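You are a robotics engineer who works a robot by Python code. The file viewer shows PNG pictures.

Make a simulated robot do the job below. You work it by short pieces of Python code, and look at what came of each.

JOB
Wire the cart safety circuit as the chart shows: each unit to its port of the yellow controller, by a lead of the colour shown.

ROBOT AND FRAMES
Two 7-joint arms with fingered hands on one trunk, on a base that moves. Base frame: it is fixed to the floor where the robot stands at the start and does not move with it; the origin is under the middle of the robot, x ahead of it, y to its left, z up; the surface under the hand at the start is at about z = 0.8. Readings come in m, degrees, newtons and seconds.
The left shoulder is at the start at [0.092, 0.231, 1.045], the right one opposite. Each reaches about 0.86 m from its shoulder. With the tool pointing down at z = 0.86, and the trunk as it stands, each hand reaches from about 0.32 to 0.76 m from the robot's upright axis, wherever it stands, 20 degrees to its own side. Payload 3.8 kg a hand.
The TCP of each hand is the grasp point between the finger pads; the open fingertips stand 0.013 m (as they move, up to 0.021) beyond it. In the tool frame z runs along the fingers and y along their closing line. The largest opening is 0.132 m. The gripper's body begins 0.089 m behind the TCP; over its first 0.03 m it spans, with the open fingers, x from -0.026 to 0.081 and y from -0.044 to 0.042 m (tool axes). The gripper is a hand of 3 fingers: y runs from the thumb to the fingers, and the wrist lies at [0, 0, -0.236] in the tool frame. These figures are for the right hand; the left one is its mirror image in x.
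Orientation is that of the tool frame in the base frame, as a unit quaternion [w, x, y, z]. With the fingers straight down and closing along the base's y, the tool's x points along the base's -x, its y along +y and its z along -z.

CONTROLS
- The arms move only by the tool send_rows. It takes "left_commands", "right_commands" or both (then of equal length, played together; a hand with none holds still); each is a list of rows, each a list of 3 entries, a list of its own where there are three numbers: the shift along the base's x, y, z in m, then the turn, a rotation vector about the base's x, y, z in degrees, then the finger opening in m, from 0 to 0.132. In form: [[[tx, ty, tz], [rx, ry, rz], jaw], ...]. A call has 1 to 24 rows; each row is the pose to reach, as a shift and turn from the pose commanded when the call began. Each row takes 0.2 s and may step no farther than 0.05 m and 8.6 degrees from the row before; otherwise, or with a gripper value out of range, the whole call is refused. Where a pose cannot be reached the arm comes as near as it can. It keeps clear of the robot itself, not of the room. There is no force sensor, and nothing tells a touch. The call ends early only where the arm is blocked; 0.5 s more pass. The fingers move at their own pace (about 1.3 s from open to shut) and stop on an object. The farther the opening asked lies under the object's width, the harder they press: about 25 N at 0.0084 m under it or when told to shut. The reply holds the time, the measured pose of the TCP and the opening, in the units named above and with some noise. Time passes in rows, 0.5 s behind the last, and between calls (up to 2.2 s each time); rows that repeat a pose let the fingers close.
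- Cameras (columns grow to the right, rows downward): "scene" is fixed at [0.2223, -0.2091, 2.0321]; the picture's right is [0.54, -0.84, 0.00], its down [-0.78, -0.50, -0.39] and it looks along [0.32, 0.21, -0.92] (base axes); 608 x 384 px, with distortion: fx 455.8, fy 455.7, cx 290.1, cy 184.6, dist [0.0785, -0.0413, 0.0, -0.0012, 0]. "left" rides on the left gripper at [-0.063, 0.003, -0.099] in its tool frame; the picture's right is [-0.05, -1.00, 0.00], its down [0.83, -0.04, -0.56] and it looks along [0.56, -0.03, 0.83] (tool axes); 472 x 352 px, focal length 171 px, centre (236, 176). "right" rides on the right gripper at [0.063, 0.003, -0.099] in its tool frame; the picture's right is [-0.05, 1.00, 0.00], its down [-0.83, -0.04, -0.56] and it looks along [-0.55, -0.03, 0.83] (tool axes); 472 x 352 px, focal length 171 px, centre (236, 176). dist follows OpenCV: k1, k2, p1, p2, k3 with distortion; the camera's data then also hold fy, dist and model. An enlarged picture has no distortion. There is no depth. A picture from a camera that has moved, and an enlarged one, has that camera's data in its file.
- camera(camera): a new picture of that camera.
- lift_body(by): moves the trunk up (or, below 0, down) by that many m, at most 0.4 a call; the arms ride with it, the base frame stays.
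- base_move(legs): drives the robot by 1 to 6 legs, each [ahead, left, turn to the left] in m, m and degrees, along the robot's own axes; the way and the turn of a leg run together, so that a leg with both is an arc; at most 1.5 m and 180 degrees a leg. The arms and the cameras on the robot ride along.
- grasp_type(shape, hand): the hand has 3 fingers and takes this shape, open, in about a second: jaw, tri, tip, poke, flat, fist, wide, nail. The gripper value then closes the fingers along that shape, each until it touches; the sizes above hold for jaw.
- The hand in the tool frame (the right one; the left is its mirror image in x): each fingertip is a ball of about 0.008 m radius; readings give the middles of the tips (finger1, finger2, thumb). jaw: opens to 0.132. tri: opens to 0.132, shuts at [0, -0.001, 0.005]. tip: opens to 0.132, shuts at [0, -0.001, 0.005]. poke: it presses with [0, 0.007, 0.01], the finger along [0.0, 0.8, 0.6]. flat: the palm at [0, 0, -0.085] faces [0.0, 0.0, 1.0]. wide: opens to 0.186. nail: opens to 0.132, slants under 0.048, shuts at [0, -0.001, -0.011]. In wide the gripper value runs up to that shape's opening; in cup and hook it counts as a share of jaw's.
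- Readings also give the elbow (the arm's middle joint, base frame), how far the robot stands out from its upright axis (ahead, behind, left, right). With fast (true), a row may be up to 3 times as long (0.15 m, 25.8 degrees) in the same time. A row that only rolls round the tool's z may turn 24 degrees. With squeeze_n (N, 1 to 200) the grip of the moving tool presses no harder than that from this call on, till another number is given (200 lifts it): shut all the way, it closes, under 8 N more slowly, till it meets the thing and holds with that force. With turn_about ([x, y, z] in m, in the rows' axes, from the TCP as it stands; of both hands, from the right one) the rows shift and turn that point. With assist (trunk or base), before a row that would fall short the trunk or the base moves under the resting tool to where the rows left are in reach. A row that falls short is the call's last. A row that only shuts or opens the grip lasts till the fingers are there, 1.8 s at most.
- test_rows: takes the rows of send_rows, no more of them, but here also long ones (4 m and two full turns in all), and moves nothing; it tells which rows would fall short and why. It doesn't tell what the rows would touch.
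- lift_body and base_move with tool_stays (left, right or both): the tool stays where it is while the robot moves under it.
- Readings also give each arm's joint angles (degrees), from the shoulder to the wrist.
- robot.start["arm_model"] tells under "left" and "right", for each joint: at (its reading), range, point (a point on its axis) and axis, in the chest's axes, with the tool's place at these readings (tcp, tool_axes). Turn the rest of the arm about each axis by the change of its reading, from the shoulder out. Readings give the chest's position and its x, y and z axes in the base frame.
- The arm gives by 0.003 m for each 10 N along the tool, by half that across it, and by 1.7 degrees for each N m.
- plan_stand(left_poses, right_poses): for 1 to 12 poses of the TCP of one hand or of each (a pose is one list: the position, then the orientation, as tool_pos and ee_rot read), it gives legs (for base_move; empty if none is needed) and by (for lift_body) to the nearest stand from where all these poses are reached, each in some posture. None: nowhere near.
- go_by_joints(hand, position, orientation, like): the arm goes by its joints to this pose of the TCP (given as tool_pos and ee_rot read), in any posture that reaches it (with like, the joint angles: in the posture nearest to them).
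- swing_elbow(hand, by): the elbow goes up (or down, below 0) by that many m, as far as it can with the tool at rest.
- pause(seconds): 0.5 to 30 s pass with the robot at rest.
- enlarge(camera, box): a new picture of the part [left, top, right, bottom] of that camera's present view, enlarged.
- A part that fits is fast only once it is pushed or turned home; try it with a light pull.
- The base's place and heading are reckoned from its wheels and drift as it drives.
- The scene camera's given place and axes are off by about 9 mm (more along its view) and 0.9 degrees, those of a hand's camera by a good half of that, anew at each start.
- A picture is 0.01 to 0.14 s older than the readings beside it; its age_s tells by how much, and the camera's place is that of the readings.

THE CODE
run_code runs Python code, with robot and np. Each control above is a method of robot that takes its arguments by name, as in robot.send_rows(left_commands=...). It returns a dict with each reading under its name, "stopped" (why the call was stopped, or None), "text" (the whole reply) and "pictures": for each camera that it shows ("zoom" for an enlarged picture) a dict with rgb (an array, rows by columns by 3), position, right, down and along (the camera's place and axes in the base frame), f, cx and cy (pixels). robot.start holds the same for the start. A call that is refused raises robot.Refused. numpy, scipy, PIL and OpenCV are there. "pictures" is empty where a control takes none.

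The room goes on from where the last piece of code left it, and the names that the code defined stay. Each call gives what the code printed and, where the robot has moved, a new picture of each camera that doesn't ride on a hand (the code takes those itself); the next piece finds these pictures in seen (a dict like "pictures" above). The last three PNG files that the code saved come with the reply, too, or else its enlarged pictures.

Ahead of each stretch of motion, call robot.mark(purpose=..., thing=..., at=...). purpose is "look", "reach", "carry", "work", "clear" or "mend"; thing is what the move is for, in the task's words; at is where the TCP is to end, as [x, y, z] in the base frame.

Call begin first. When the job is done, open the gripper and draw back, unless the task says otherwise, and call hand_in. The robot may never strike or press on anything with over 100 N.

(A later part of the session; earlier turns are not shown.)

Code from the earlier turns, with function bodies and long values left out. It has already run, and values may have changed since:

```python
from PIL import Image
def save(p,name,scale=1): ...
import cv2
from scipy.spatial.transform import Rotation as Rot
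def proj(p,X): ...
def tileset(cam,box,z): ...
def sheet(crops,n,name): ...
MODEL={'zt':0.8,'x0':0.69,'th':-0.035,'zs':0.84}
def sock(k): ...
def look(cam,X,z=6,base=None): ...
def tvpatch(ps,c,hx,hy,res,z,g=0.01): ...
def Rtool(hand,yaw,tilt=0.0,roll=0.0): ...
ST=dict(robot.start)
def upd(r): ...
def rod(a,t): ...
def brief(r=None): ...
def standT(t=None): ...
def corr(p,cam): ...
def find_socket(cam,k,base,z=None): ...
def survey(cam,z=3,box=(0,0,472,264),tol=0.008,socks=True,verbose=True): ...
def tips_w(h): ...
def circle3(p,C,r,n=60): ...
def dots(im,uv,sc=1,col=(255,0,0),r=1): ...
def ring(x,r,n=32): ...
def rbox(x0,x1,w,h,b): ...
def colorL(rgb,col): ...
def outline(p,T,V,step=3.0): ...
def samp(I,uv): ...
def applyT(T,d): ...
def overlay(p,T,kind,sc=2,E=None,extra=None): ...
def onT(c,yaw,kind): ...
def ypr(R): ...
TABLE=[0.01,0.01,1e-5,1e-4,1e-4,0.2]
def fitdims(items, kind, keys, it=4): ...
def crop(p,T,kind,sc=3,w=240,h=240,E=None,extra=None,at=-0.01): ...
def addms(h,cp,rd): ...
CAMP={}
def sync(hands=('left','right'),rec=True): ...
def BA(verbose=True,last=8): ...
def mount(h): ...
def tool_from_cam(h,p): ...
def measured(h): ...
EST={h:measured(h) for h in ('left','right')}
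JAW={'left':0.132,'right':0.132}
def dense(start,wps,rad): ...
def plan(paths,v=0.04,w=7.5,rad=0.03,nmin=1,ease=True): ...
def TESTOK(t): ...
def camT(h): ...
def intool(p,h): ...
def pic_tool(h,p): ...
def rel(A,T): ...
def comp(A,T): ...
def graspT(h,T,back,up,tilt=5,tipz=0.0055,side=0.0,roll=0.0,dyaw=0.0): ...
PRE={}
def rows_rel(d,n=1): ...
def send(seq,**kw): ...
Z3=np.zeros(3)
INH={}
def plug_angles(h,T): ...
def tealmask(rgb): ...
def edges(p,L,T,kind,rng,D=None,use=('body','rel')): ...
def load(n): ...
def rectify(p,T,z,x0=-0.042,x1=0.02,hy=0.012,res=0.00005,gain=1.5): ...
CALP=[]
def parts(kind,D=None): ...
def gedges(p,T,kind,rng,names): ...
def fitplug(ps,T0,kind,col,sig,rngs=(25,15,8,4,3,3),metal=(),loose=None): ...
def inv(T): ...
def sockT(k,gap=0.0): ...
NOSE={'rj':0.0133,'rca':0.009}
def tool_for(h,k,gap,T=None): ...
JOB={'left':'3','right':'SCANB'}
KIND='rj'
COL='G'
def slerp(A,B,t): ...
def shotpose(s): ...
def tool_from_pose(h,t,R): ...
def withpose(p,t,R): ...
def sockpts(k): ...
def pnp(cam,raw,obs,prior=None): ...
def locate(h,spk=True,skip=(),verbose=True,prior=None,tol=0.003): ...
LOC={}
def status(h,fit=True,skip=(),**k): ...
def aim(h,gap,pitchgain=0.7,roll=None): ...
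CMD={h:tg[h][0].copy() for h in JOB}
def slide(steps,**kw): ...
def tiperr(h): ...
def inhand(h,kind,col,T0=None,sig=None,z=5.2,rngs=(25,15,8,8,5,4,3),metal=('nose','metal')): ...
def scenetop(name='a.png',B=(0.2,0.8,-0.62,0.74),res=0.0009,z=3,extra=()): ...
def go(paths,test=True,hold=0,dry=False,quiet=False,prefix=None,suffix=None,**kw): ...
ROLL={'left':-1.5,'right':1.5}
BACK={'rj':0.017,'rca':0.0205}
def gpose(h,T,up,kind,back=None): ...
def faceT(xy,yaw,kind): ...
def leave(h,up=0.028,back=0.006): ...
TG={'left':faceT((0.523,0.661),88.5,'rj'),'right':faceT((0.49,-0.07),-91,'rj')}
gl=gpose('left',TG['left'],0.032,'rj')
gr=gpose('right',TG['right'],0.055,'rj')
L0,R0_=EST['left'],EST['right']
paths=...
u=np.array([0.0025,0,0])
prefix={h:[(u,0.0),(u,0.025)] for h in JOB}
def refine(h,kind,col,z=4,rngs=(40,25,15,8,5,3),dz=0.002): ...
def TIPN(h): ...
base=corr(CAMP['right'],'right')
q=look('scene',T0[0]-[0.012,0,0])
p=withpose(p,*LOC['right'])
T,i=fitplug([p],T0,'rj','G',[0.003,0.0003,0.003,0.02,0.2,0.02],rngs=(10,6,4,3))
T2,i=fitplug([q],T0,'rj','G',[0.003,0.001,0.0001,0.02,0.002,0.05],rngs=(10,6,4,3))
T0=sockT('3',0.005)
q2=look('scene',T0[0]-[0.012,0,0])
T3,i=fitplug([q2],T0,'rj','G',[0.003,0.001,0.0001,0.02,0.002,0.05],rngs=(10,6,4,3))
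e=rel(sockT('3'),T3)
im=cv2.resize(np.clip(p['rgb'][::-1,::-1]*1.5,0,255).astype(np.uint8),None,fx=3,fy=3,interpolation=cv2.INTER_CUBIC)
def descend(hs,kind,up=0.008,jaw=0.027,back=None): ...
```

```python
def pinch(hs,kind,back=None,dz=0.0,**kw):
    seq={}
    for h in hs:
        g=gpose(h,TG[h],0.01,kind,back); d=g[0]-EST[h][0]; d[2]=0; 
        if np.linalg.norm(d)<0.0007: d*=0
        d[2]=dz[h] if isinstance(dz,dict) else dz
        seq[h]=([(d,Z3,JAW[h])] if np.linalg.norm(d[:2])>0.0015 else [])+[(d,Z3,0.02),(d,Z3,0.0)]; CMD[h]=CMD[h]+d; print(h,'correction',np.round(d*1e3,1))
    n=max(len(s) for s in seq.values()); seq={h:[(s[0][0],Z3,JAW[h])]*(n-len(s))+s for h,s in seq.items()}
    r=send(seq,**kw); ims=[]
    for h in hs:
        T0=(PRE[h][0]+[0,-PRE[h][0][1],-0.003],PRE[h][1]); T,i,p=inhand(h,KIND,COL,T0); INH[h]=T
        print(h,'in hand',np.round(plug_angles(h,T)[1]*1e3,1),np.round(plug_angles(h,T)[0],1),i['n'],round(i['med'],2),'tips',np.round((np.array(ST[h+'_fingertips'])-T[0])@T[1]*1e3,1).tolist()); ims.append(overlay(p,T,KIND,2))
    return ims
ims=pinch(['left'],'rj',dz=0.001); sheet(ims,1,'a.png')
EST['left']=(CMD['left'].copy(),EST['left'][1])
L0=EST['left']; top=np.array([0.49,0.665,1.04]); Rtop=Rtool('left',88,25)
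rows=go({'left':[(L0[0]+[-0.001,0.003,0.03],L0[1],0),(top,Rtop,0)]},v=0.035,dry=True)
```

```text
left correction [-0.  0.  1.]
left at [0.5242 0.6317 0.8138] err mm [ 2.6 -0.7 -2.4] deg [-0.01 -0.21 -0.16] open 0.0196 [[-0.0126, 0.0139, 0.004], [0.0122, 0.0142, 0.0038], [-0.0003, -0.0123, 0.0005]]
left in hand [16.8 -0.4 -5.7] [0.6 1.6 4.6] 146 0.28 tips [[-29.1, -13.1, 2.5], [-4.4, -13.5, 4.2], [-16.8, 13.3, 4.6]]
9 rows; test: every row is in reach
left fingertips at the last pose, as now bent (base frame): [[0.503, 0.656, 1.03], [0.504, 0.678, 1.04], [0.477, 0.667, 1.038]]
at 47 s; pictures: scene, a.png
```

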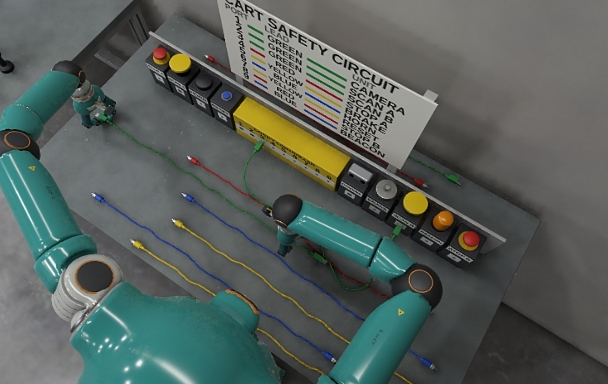

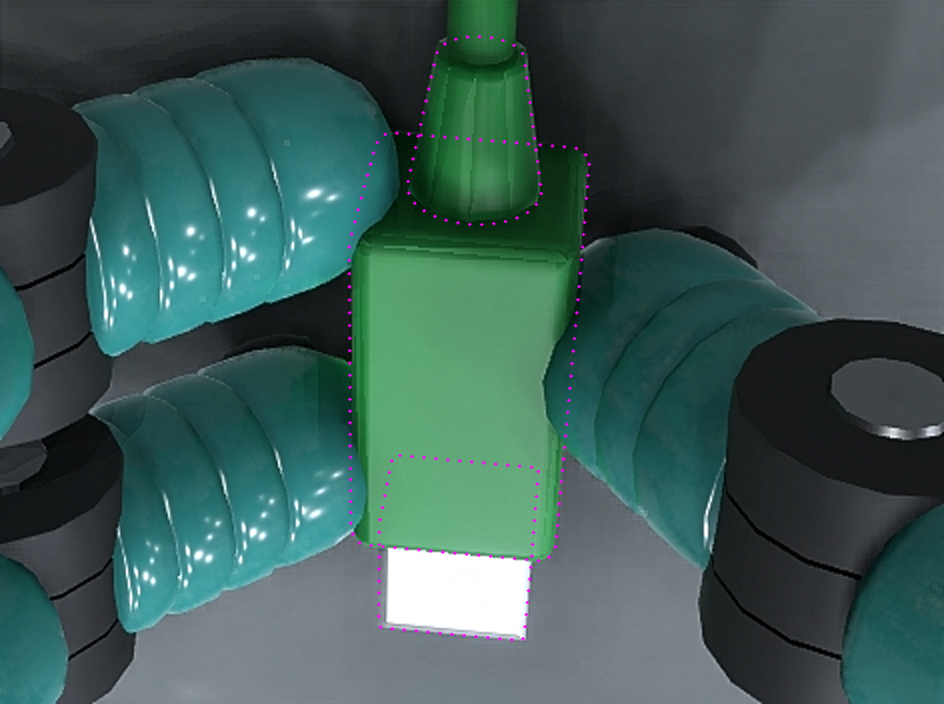

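```python
robot.mark(purpose='carry',thing='left end of the second green lead, drawing its other plug clear',at=top.tolist())
r=go({'left':[(L0[0]+[-0.001,0.003,0.03],L0[1],0),(top,Rtop,0)]},v=0.035,test=False)
save(CAMP['right'],'a.png',2)
T,i,p=inhand('left','rj','G'); INH['left']=T; print(np.round(plug_angles('left',T)[1]*1e3,1),np.round(plug_angles('left',T)[0],1),ST['left_fingertips'])
Image.fromarray(tvpatch([corr(q,'right') for q in tileset('right',(100,0,372,220),2.5)],(0.49,-0.07),0.06,0.1,0.0002,0.806)).save('b.png')
```

```text
left 9 rows; at [0.4891 0.6651 1.0399] err mm [-0.9  0.1 -0.1] deg [ 0.07  0.06 -0.07] open 0.0179
[17.7 -0.2 -6.7] [1.  2.3 3.9] [[-0.0126, 0.0139, 0.004], [0.0122, 0.0142, 0.0038], [-0.0003, -0.0123, 0.0005]]
at 49 s; pictures: scene, a.png, b.png
```

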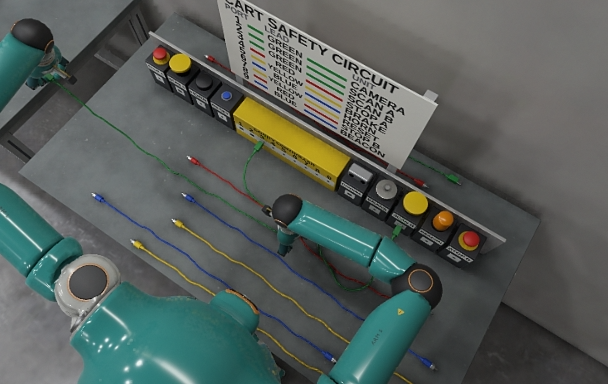

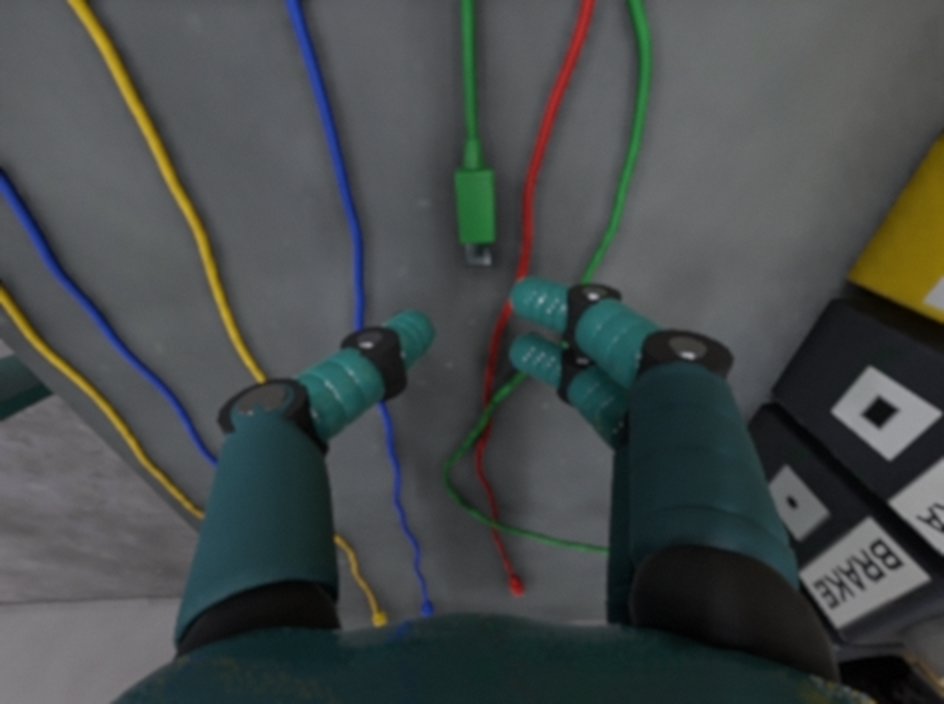

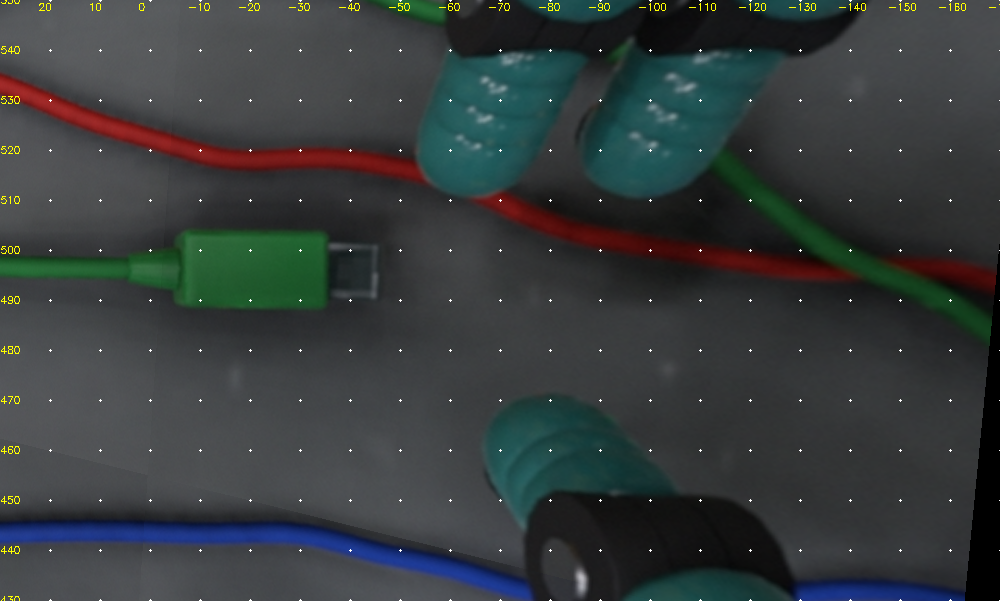

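```python
TG['right']=faceT((0.496,0.015),-90,'rj'); gr=gpose('right',TG['right'],0.034,'rj')
top2=np.array([0.48,0.675,1.11])
robot.mark(purpose='reach',thing='right plug of the second green lead',at=gr[0].tolist())
r=go({'left':[(top2,Rtool('left',88,36),0)],'right':[(gr[0],gr[1],0.027)]},v=0.025); brief()
Image.fromarray(tvpatch([corr(q,'right') for q in tileset('right',(100,0,372,220),2.5)],(0.49,0.0),0.06,0.1,0.0002,0.803)).save('b.png')
```

```text
left 6 rows; at [0.4815 0.675  1.1089] err mm [ 1.5  0.  -1.1] deg [-0.21  0.1  -0.38] open 0.0179
right 6 rows; at [0.4957 0.0328 0.8377] err mm [-0.1  0.6 -0.4] deg [ 0.04 -0.19 -0.02] open 0.0265
left [0.4802 0.6746 1.1088] open 0.0179 q [ 96 111 -75  84  71 -92  -8] elbow [0.18 0.49 1.26]
right [0.4957 0.0337 0.8371] open 0.0265 q [ 99  19 -81  90  82 -85  92] elbow [ 0.47 -0.25  1.12]
base [0.0952, -0.0473, 0.2] chest [0.1044, -0.0481, 1.1503] [0.9606, 0.0006, -0.2779] trunk [-0.445, 0.036] t 50.8 stopped None
at 51 s; pictures: scene, b.png
```

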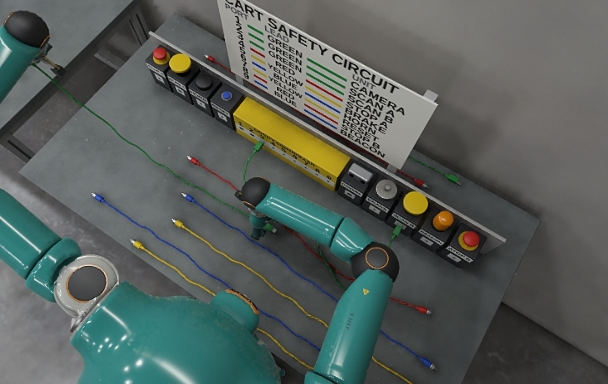

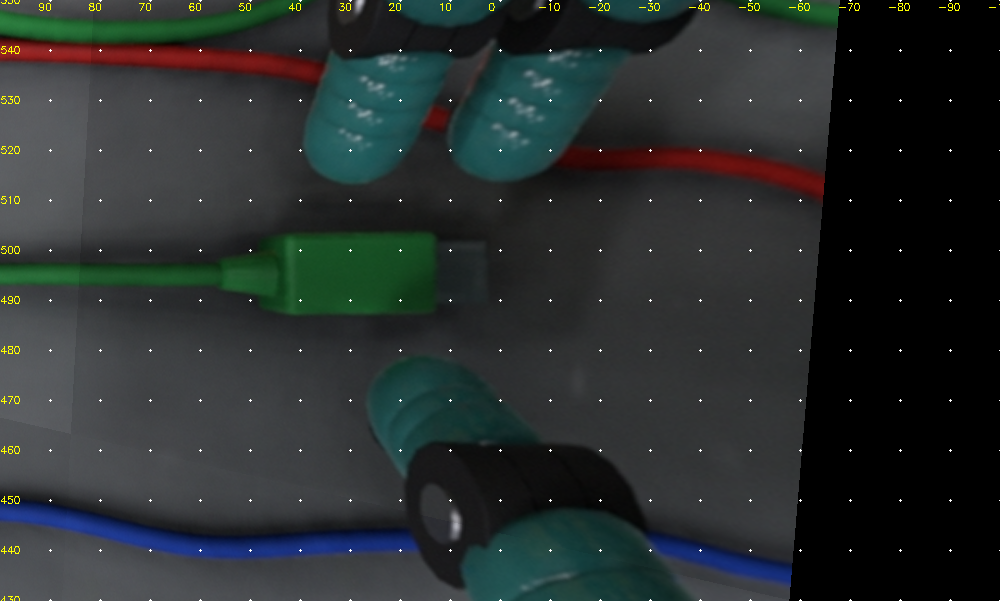

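```python
TG['right']=faceT((0.4955,0.018),-90,'rj')
a=refine('right','rj','G'); descend(['right'],'rj',up=0.009); b=refine('right','rj','G'); print(ST['right_fingertips'])
sheet([a,b],2,'a.png')
```

```text
right plug [0.4957 0.0201 0.8077] yaw -89.4 182 0.34 tips in plug frame mm [[-23.4, 21.8, 25.1], [0.6, 21.5, 25.7], [-12.0, -21.9, 25.5]]
right 4 rows; at [0.4945 0.0376 0.8159] err mm [-0.8  0.2  1.1] deg [ 0.11 -0.12 -0.07] open 0.0268
right plug [0.4959 0.0207 0.8079] yaw -89.4 196 0.38 tips in plug frame mm [[-28.2, 20.7, 2.7], [-4.2, 20.6, 3.3], [-16.2, -23.2, 3.1]]
[[0.0124, 0.0222, 0.0045], [-0.0126, 0.0213, 0.0049], [-0.0005, -0.0216, 0.004]]
at 52 s; pictures: scene, a.png
```

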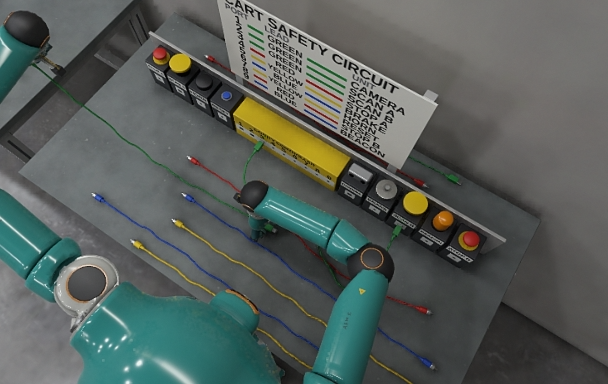

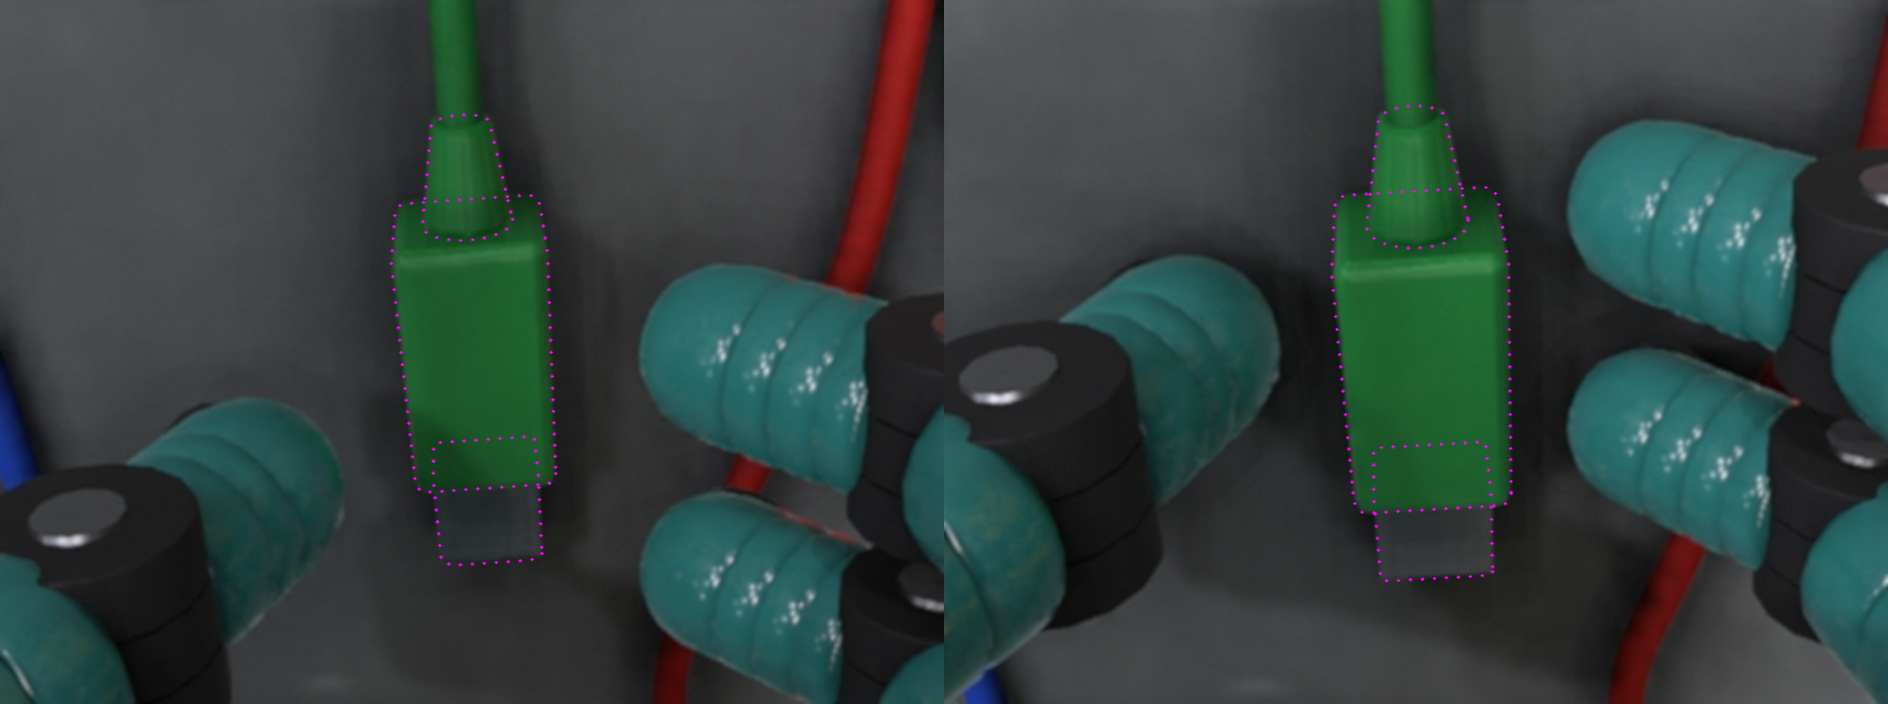

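```python
def chroma(rgb,col,gam):
    im=(rgb.astype(np.float32)/255)**gam; r,g,b=im[...,0],im[...,1],im[...,2]
    return {'G':g-(r+b)/2,'R':r-(g+b)/2,'B':b-(r+g)/2,'Y':(r+g)/2-b}[col]
EDGE={'gam':1.0,'off':{'left':0.0,'right':0.0,'scene':0.0},'col':'G','lin':True}
def _edges(p,L,T,kind,rng,D=None,use=('body','rel')):
    pa_=parts(kind,D); ol={k:outline(p,T,pa_[k]) for k in ('body','rel')}; out=[]
    C=chroma(p['rgb'],EDGE['col'],EDGE['gam']) if EDGE['lin'] else L
    for k in use:
        P,N,_=ol[k]; other=ol['rel' if k=='body' else 'body'][2]; uv=proj(p,P@T[1].T+T[0])
        keep=np.array([cv2.pointPolygonTest(other,(float(u),float(v)),True)<-3 for u,v in uv])
        if k=='rel': keep&=P[:,0]>pa_['rel'][:,0].min()+0.001
        h,w=L.shape; keep&=(uv[:,0]>3)&(uv[:,0]<w-4)&(uv[:,1]>3)&(uv[:,1]<h-4)
        P,N,uv=P[keep],N[keep],uv[keep]
        if not len(P): continue
        s=np.arange(-rng-4,rng+4.01,0.5); Q=uv[:,None]+N[:,None]*s[None,:,None]; prof=samp(L,Q); pc=samp(C,Q)
        g=prof[:,:-8]-prof[:,8:]; sm=s[4:-4]; j=(g-0.003*np.abs(sm)).argmax(1); ii=np.arange(len(P))
        gm=g[ii,j]; ok=(gm>0.14)&(prof[ii,np.minimum(j+10,len(s)-1)]<0.22); off=[]
        for i in ii:
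            a,b=max(0,j[i]-4),min(len(s)-1,j[i]+11); pf=pc[i,a:b+1]; hi,lo=pf[:3].mean(),pf[-3:].mean()
            off.append(s[a]+0.5*(np.clip((pf-lo)/max(hi-lo,1e-4),0,1).sum()-0.5))
        off=np.array(off)-EDGE['off'].get(p.get('cam'),0); out.append((P[ok],N[ok],(uv+N*off[:,None])[ok],np.full(ok.sum(),1.0 if k=='body' else 0.5)))
    return [np.concatenate(x) for x in zip(*out)]
_fitplug=fitplug
def fitplug(ps,T0,kind,col,*a,**k):
    EDGE['col']=col; return _fitplug(ps,T0,kind,col,*a,**k)
_intool=intool
def intool(p,h):
    q=_intool(p,h); q['cam']=h; return q
A=locate('right')
tests=[]
for z in (4,5.2):
    p=withpose(look('right',TG['right'][0]-TG['right'][1][:,0]*0.014,z,withpose(CAMP['right'],*LOC['right'])),*LOC['right']); tests.append((p,TG['right'],'right z%.1f'%z))
for (p,T),h,n in zip(CALP,('left','right'),('299_zoom','301_zoom')):
    q=corr(load(n),h); tests.append((q,comp(pic_tool(h,q),T),h+' old'))
for lin,gam in ((False,1),(True,1.0),(True,2.2)):
    EDGE.update(lin=lin,gam=gam)
    for p,T,n in tests:
        T2,i=fitplug([p],T,'rj','G',[0.01,0.01,0.01,0.1,0.1,0.2],rngs=(10,6,4,3),metal=('nose',)); print(lin,gam,n,'z err mm %.2f'%((T2[0][2]-MODEL['zt']-0.00725)*1e3),np.round(ypr(T2[1]),1),round(i['med'],2))
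```

```text
right located by CAMERA . . . res [0.4 0.7 1.  1. ] d mm [-1.15  1.04 -0.09] sd [0.29 0.14 0.14]
False 1 right z4.0 z err mm 1.81 [-89.4  -0.9   0.7] 0.25
False 1 right z5.2 z err mm 1.30 [-89.4  -0.7   0.4] 0.34
False 1 left old z err mm -1.06 [90.9 -1.3  0.2] 0.16
False 1 right old z err mm 1.14 [-89.1  -0.    0.8] 0.28
True 1.0 right z4.0 z err mm 0.40 [-89.4   0.    0.3] 0.24
True 1.0 right z5.2 z err mm 0.25 [-89.5  -0.1   0.1] 0.3
True 1.0 left old z err mm -1.53 [90.9 -1.1  0.4] 0.3
True 1.0 right old z err mm -0.05 [-89.1   0.9   0.3] 0.25
True 2.2 right z4.0 z err mm -0.25 [-89.5   0.4   0.2] 0.27
True 2.2 right z5.2 z err mm -0.22 [-89.6   0.3   0. ] 0.27
True 2.2 left old z err mm -2.02 [90.9 -1.1  0.2] 0.47
True 2.2 right old z err mm -0.64 [-89.2   1.3  -0. ] 0.26
at 52 s; pictures: 545_zoom.png, 546_zoom.png, 547_zoom.png
```

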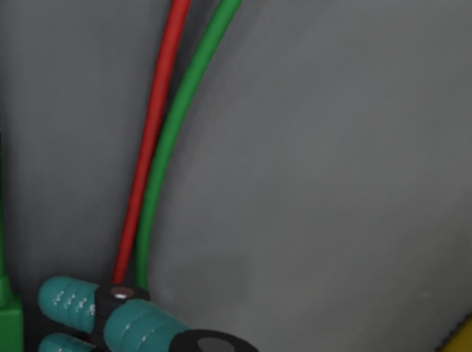

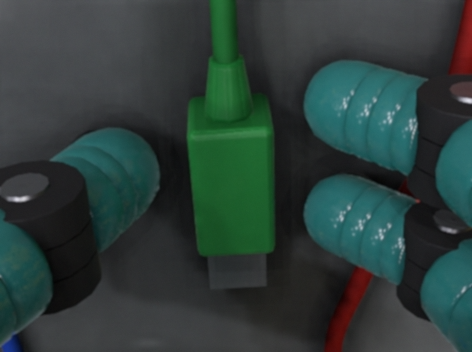

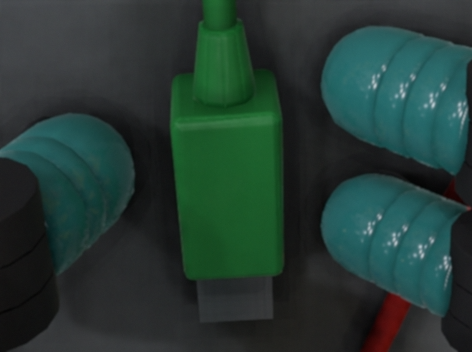

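```python
_edges2=_edges
def _edges(p,L,T,kind,rng,D=None,use=('body','rel')):
    EDGE.update(lin=(p.get('cam')=='right'),gam=1.0); return _edges2(p,L,T,kind,rng,D,use)
refine('right','rj','G')
ims=pinch(['right'],'rj',dz=0.0); sheet(ims,1,'a.png')
JOB={'left':'1','right':'CAMERA'}
def prepose(h,gap):
    T=INH[h]
    if KIND=='rca':
        a=plug_angles(h,T)[0]; T=(T[0],Rtool(h,0,5).T@Rot.from_euler('ZYX',[a[0],-a[1],HROLL[h]],degrees=True).as_matrix()); INH[h]=T
    return tool_for(h,JOB[h],NOSE[KIND]+gap)
HROLL={'left':3.0,'right':-3.0}
pre={h:prepose(h,0.008) for h in JOB}
for h in JOB: EST[h]=measured(h)
def span(rows):
    Rz,_=standT(); d=[np.linalg.norm((EST['left'][0]+Rz@np.array(a[0]))-(EST['right'][0]+Rz@np.array(b[0]))) for a,b in zip(rows['left_commands'],rows['right_commands'])]; print('span',np.round(d,2))
L0,R0_=EST['left'],EST['right']
paths={'left':[(np.array([0.50,0.40,1.08]),slerp(L0[1],pre['left'][1],0.3),0),(np.array([0.53,0.19,0.99]),slerp(L0[1],pre['left'][1],0.7),0),(pre['left'][0]+[-0.045,-0.012,0.02],slerp(L0[1],pre['left'][1],0.97),0),(pre['left'][0],pre['left'][1],0)],
 'right':[(R0_[0]+[0,0,0.04],R0_[1],0),(np.array([0.505,-0.16,0.99]),slerp(R0_[1],pre['right'][1],0.25),0),(np.array([0.54,-0.23,0.97]),slerp(R0_[1],pre['right'][1],0.65),0),(pre['right'][0]+[-0.04,-0.015,0.015],slerp(R0_[1],pre['right'][1],0.97),0),(pre['right'][0],pre['right'][1],0)]}
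rows=go(paths,v=0.04,rad=0.04,dry=True); span(rows)
```

```text
right plug [0.496  0.0195 0.8062] yaw -89.4 192 0.26 tips in plug frame mm [[-29.4, 20.7, 4.3], [-5.4, 20.6, 4.9], [-17.5, -23.2, 4.8]]
right correction [ 0.8 -0.4  0. ]
right at [0.4967 0.0364 0.814 ] err mm [ 1.1 -0.3 -2. ] deg [-0.1  -0.04 -0.13] open 0.0175 [[0.0119, 0.0144, 0.0041], [-0.0122, 0.0141, 0.0037], [-0.0001, -0.012, 0.0023]]
right in hand [16.8  1.1 -7.2] [-0.1  1.8 -3.1] 161 0.34 tips [[-28.2, 13.0, 3.7], [-4.2, 12.7, 5.4], [-16.3, -13.4, 4.7]]
20 rows; test: every row is in reach
left fingertips at the last pose, as now bent (base frame): [[0.642, 0.24, 0.854], [0.666, 0.239, 0.856], [0.655, 0.266, 0.856]]
right fingertips at the last pose, as now bent (base frame): [[0.63, -0.099, 0.854], [0.654, -0.1, 0.855], [0.641, -0.125, 0.855]]
span [0.68 0.65 0.63 0.61 0.6  0.58 0.57 0.55 0.54 0.51 0.49 0.47 0.44 0.41 0.4  0.39 0.38 0.37 0.37 0.37]
at 53 s; pictures: scene, a.png
```

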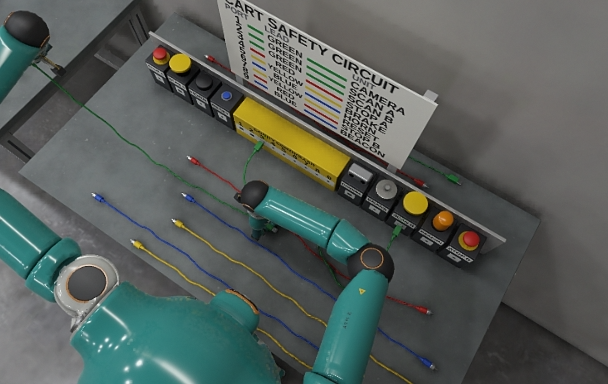

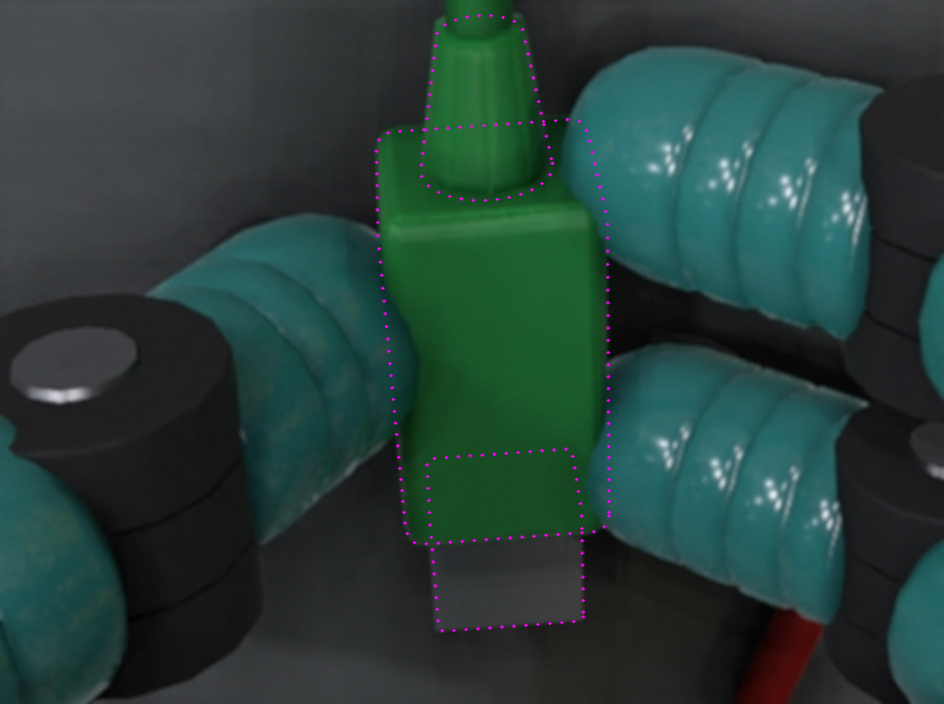

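```python
robot.mark(purpose='carry',thing='green lead to port 1 and CAMERA',at=pre['left'][0].tolist())
r=go(paths,v=0.04,rad=0.04,test=False); brief()
sheet([status(h) for h in JOB],2,'a.png')
for h in JOB: print(h,'located - commanded',np.round((EST[h][0]-CMD[h])*1e3,2))
```

```text
left 20 rows; at [0.6539 0.253  0.8579] err mm [-2.4  0.1 -0.2] deg [ 0.05  0.01 -0.2 ] open 0.0175
right 20 rows; at [ 0.6403 -0.1144  0.8562] err mm [-1.   0.4 -2. ] deg [-0.52  0.02  0.34] open 0.0171
left [0.6535 0.2524 0.858 ] open 0.0175 q [ 84  67 -73  82  92 -76 -60] elbow [0.39 0.41 1.14]
right [ 0.6411 -0.1145  0.8558] open 0.0171 q [ 93  39 -74  81  83 -81 -27] elbow [ 0.46 -0.37  1.12]
base [0.0951, -0.0473, 0.2] chest [0.1033, -0.0499, 1.1515] [0.9615, 0.0006, -0.2749] trunk [-0.445, 0.036] t 57.8 stopped None
left located by 1 5 6 HORN . . . . . . . . . . . . res [2.  0.6 0.3 0.6 0.5 0.2 0.2 0.2 2.4 0.4 0.5 3.4 1.3 0.5 0.7 0.4] d mm [ 0.01 -0.72  0.94] sd [0.11 0.14 0.09]
   in hand [18.6 -0.2 -7.2] [1.4 1.9 4.1] 154 0.38
   face [-22.73   0.07   0.01] TIP [-9.43  0.12 -0.11] angles [ 0.2 -0.5  0.2]
right located by 6 7 CAMERA . . . . . res [0.2 0.4 0.4 0.1 0.4 0.5 0.1 1.7] d mm [1.13 0.15 0.65] sd [0.17 0.15 0.12]
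   in hand [17.5  1.1 -7.9] [-0.3  2.4 -3.3] 153 0.48
   face [-20.93   0.83  -1.66] TIP [-7.64  0.83 -1.52] angles [ 0.   0.6 -0.7]
left located - commanded [-2.31  0.28  0.61]
right located - commanded [-0.33  0.87 -0.94]
at 58 s; pictures: scene, a.png
```

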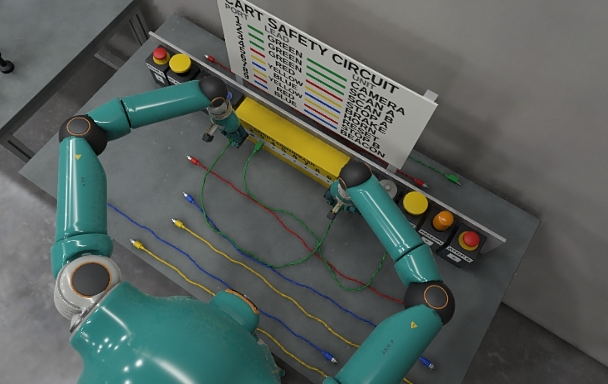

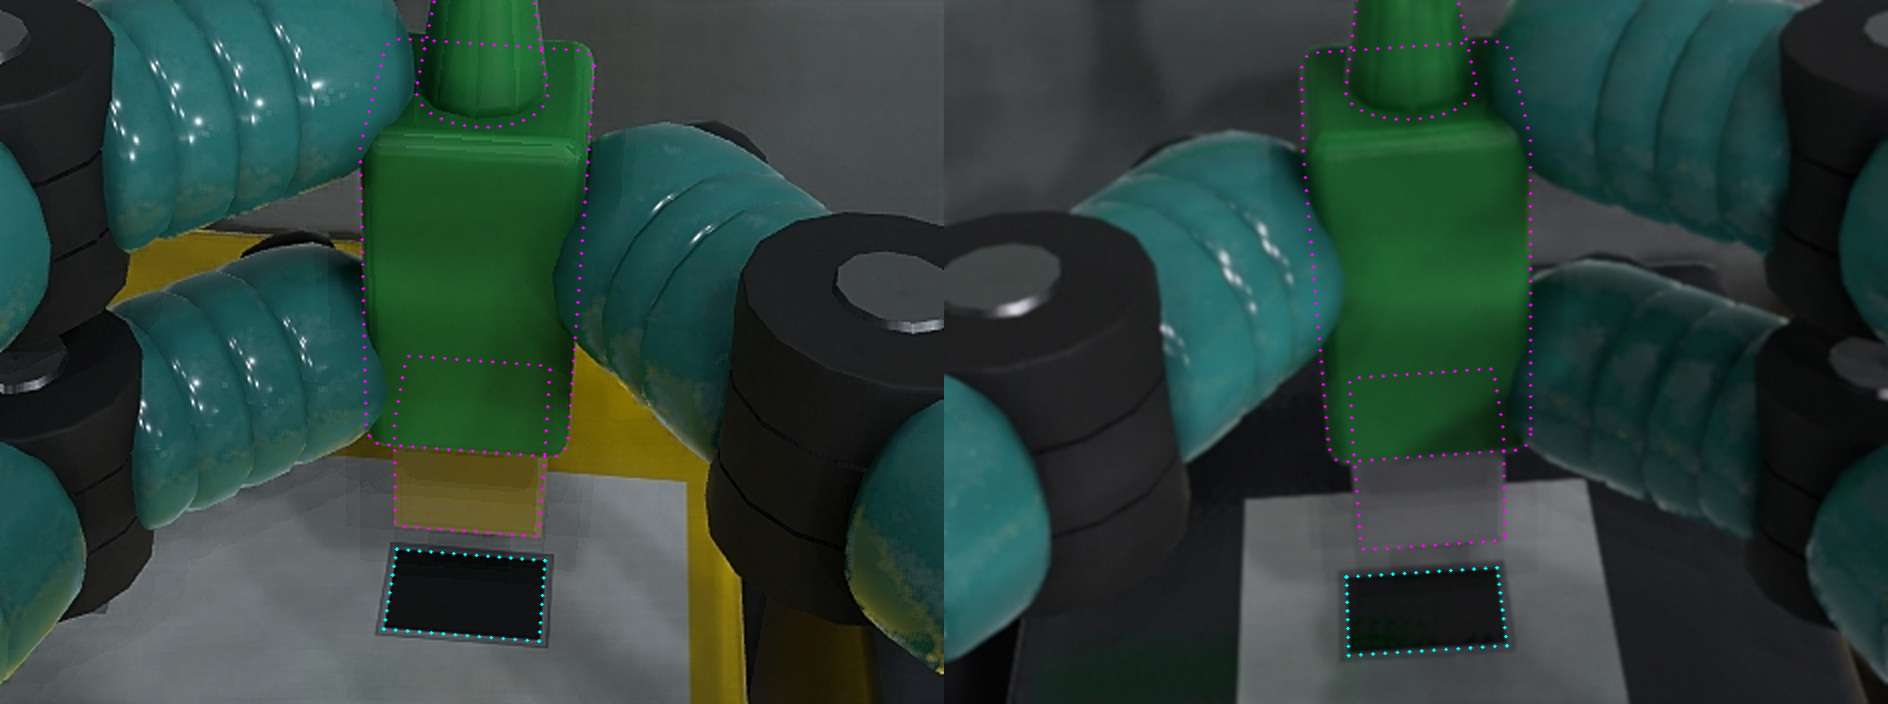

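```python
def lag():
    for h in JOB: print(h,'located - commanded',np.round(rod([0,0,1],MODEL['th']).T@(EST[h][0]-CMD[h])*1e3,2))
def mouth(gap=0.002,hs=None):
    st={}
    for h in hs or JOB:
        e=tiperr(h); d=-e-[gap,0,0]; st[h]=[(d[0]*0.45,d[1]*0.8,d[2]*0.8),(d[0]*0.85,d[1],d[2]),tuple(d)]
    return slide(st)
robot.mark(purpose='work',thing='push green plugs into port 1 and CAMERA',at=(EST['left'][0]+[0.018,0,0]).tolist())
mouth(0.0025); sheet([status(h) for h in JOB],2,'a.png'); lag()
```

```text
left at [0.6619 0.2532 0.8574] err mm [ 1.   0.5 -1.3] deg [ 0.14 -0.22  0.  ] open 0.0181 [[-0.0126, 0.0139, 0.004], [0.0117, 0.0129, 0.0041], [-0.0003, -0.0123, 0.0005]]
right at [ 0.6451 -0.1148  0.8592] err mm [-1.   0.1  0.4] deg [ 0.1   0.01 -0.08] open 0.0171 [[0.0119, 0.0144, 0.0041], [-0.0122, 0.0141, 0.0037], [-0.0001, -0.012, 0.0023]]
left located by 4 5 6 HORN . . . . . . . . . . . . . . res [0.1 0.6 0.2 0.5 0.1 0.2 0.7 0.4 0.5 0.6 2.3 0.9 0.8 2.6 0.3 0.7 1.3 0.5] d mm [-0.51  0.77  0.99] sd [0.11 0.14 0.08]
   in hand [18.5 -0.2 -6.9] [1.3 2.9 4. ] 155 0.31
   face [-15.12   0.8    0.32] TIP [-1.82  0.89  0.45] angles [0.4 0.6 0.1]
right located by 6 7 8 . . . . . res [0.5 0.3 0.7 0.2 0.4 0.6 0.5 1. ] d mm [0.04 0.72 0.46] sd [0.18 0.17 0.12]
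   in hand [17.4  1.  -7.6] [-0.4  3.1 -3.7] 158 0.27
   face [-16.39   0.27   1.18] TIP [-3.09  0.24  1.48] angles [-0.1  1.3 -1.1]
left located - commanded [-1.57  0.95  0.39]
right located - commanded [-0.88  1.19  0.16]
at 59 s; pictures: scene, a.png
```

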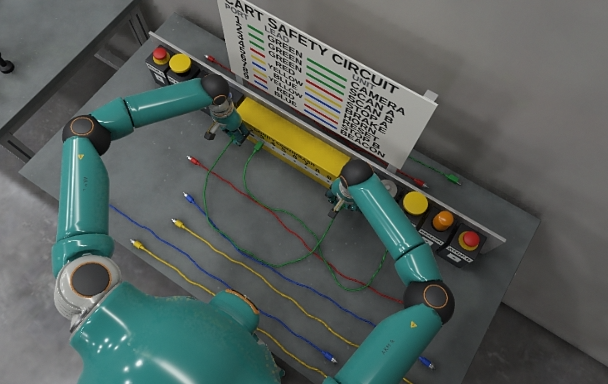

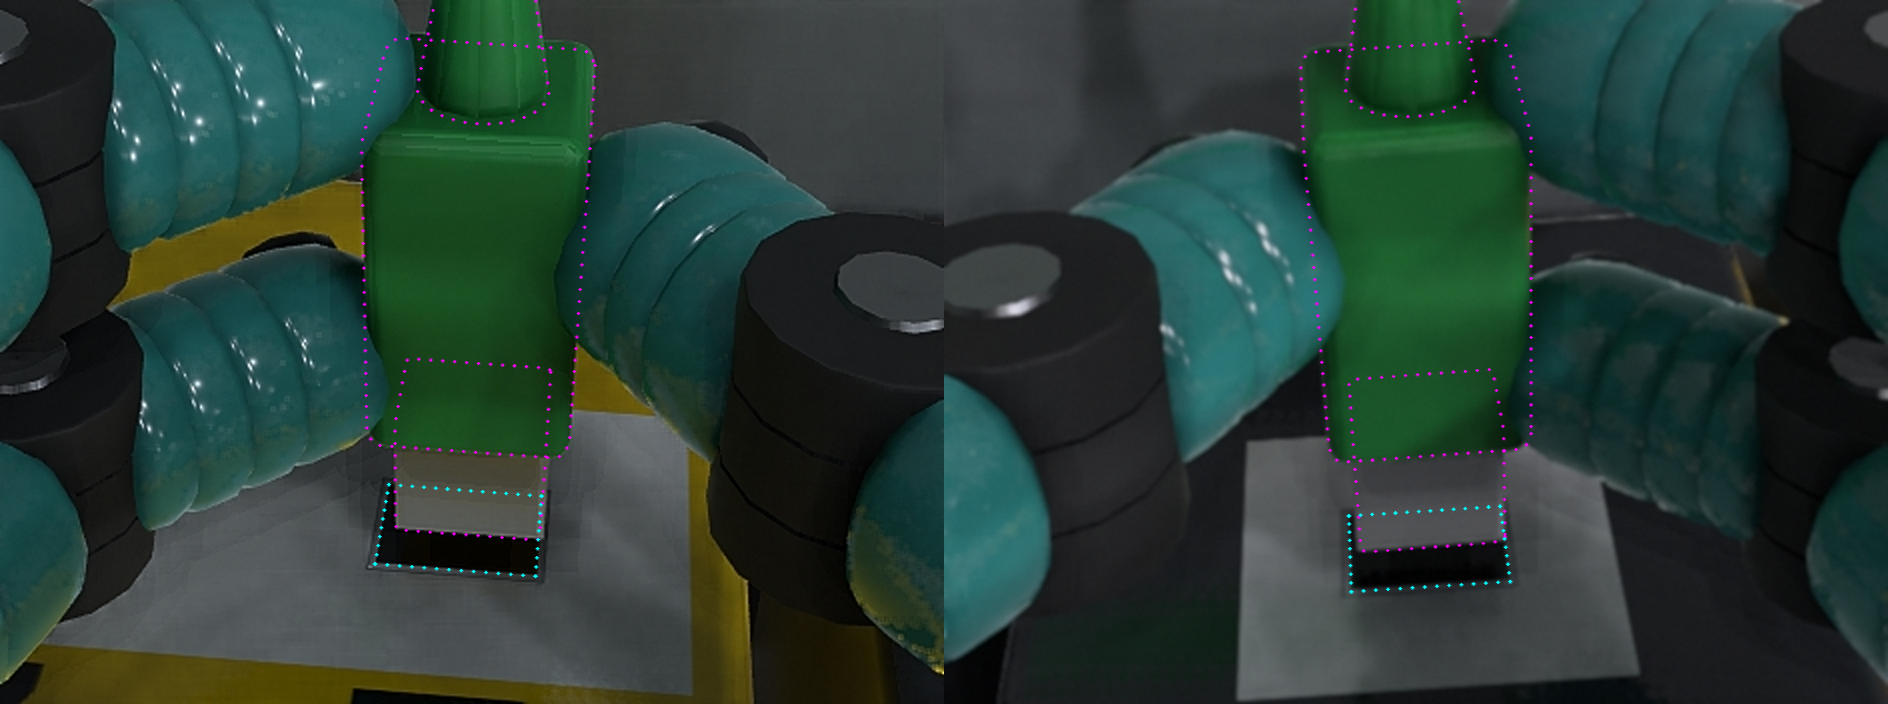

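```python
def enter(depth,hs=None,gain=0.8):
    st={}
    for h in hs or JOB:
        e=tiperr(h); dx=depth-e[0]; n=int(np.ceil(dx/0.003))
        st[h]=[(0.0003,-e[1]*gain,-e[2]*gain)]+[(x,-e[1]*gain,-e[2]*gain) for x in np.linspace(0,dx,n+1)[1:]]
    return slide(st)
def seatstatus(name='a.png'):
    ims=[]
    for h in JOB:
        T0=INH[h]; ims.append(status(h,skip=JOB.values(),sig=[0.003,0.003,0.0004,0.03 if KIND=='rj' else 1e-4,0.002,0.05],metal=(),rngs=(12,8,5,4,3)))
    sheet(ims,2,name); lag()
enter(0.0062); seatstatus()
```

```text
left at [0.6682 0.2519 0.8576] err mm [-1.4 -0.5 -0.6] deg [ 0.09  0.03 -0.1 ] open 0.018 [[-0.0126, 0.0139, 0.004], [0.0118, 0.0128, 0.003], [-0.0003, -0.0123, 0.0005]]
right at [ 0.653  -0.1152  0.8585] err mm [-1.8 -0.  -0.2] deg [0.07 0.11 0.11] open 0.0169 [[0.0119, 0.0144, 0.0041], [-0.0122, 0.0141, 0.0037], [-0.0001, -0.012, 0.0023]]
left located by 4 5 6 HORN . . . . . . . . . . . . res [0.1 0.5 0.1 0.4 0.2 0.3 0.3 0.2 0.3 0.4 0.5 2.1 2.7 1.2 0.4 0.5] d mm [-0.8   0.4  -0.01] sd [0.11 0.14 0.09]
   in hand [18.3 -0.2 -6.8] [1.1 2.9 3.5] 110 0.41
   face [-9.03 -0.14 -0.29] TIP [ 4.27 -0.11 -0.18] angles [ 0.1  0.5 -0.4]
right located by 6 7 8 . . . . . res [0.4 0.4 0.6 0.3 0.5 0.6 0.6 0.7] d mm [ 0.24 -0.26 -0.83] sd [0.18 0.16 0.11]
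   in hand [17.2  1.4 -7.7] [ 0.3  3.1 -3.3] 110 0.28
   face [-8.98  0.18 -0.1 ] TIP [4.31 0.34 0.18] angles [ 0.7  1.2 -0.6]
left located - commanded [-3.35  0.79  0.12]
right located - commanded [-2.49  0.93  0.09]
at 60 s; pictures: scene, a.png
```

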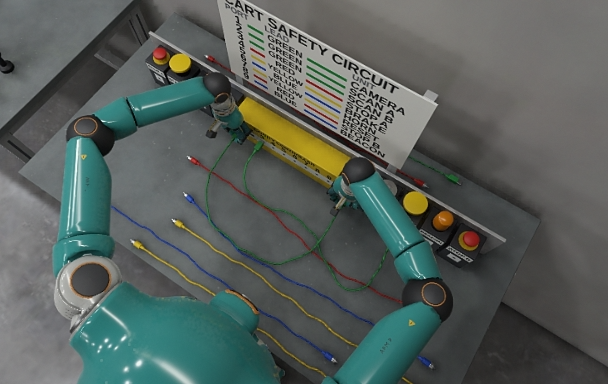

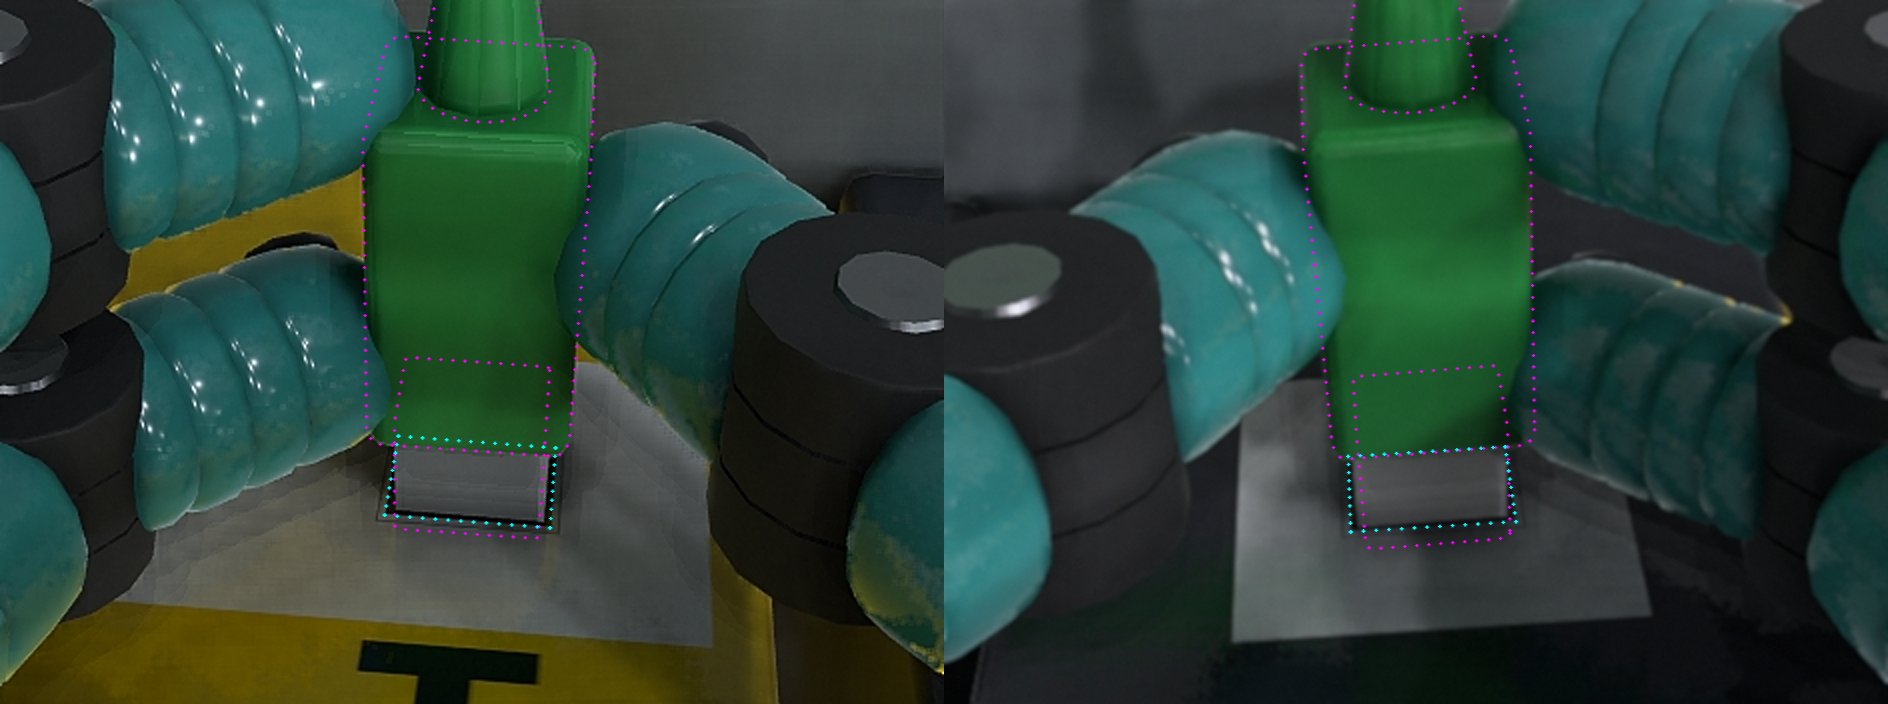

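```python
slide({h:[(0.0025,0,0),(0.0045,0,0),(0.006,0,0)] for h in JOB}); seatstatus(); print(ST['clock'])
```

```text
left at [0.672  0.2519 0.8583] err mm [-1.9 -0.2  0.5] deg [ 0.14  0.11 -0.02] open 0.018 [[-0.0126, 0.0139, 0.004], [0.0118, 0.0128, 0.003], [-0.0002, -0.0121, 0.0021]]
right at [ 0.6578 -0.1155  0.8585] err mm [-1.4  0.2 -0.2] deg [-0.07  0.15 -0.01] open 0.0169 [[0.0119, 0.0144, 0.0041], [-0.0122, 0.0141, 0.0037], [-0.0001, -0.012, 0.0023]]
left located by 4 5 6 HORN . . . . . . . . . . . . res [0.1 0.5 0.1 0.5 0.2 0.1 0.6 0.6 0.4 0.3 0.5 1.5 0.7 2.8 0.3 0.2] d mm [-0.33  0.23  0.04] sd [0.11 0.14 0.09]
   in hand [17.9 -0.1 -6.7] [1.4 2.9 3.4] 113 0.27
   face [-5.42 -0.18  0.17] TIP [ 7.88 -0.08  0.26] angles [ 0.4  0.4 -0.5]
right located by 6 7 8 . . . . . res [0.5 0.4 0.8 0.6 0.4 0.5 0.2 1.3] d mm [-0.26 -0.13  0.4 ] sd [0.18 0.16 0.11]
   in hand [16.7  1.4 -7.6] [ 0.3  3.1 -3.3] 113 0.28
   face [-5.11  0.39  0.27] TIP [8.19 0.55 0.53] angles [ 0.7  1.1 -0.7]
left located - commanded [-5.31  0.59  0.51]
right located - commanded [-4.17  1.14  0.39]
60.8
at 61 s; pictures: scene, a.png
```

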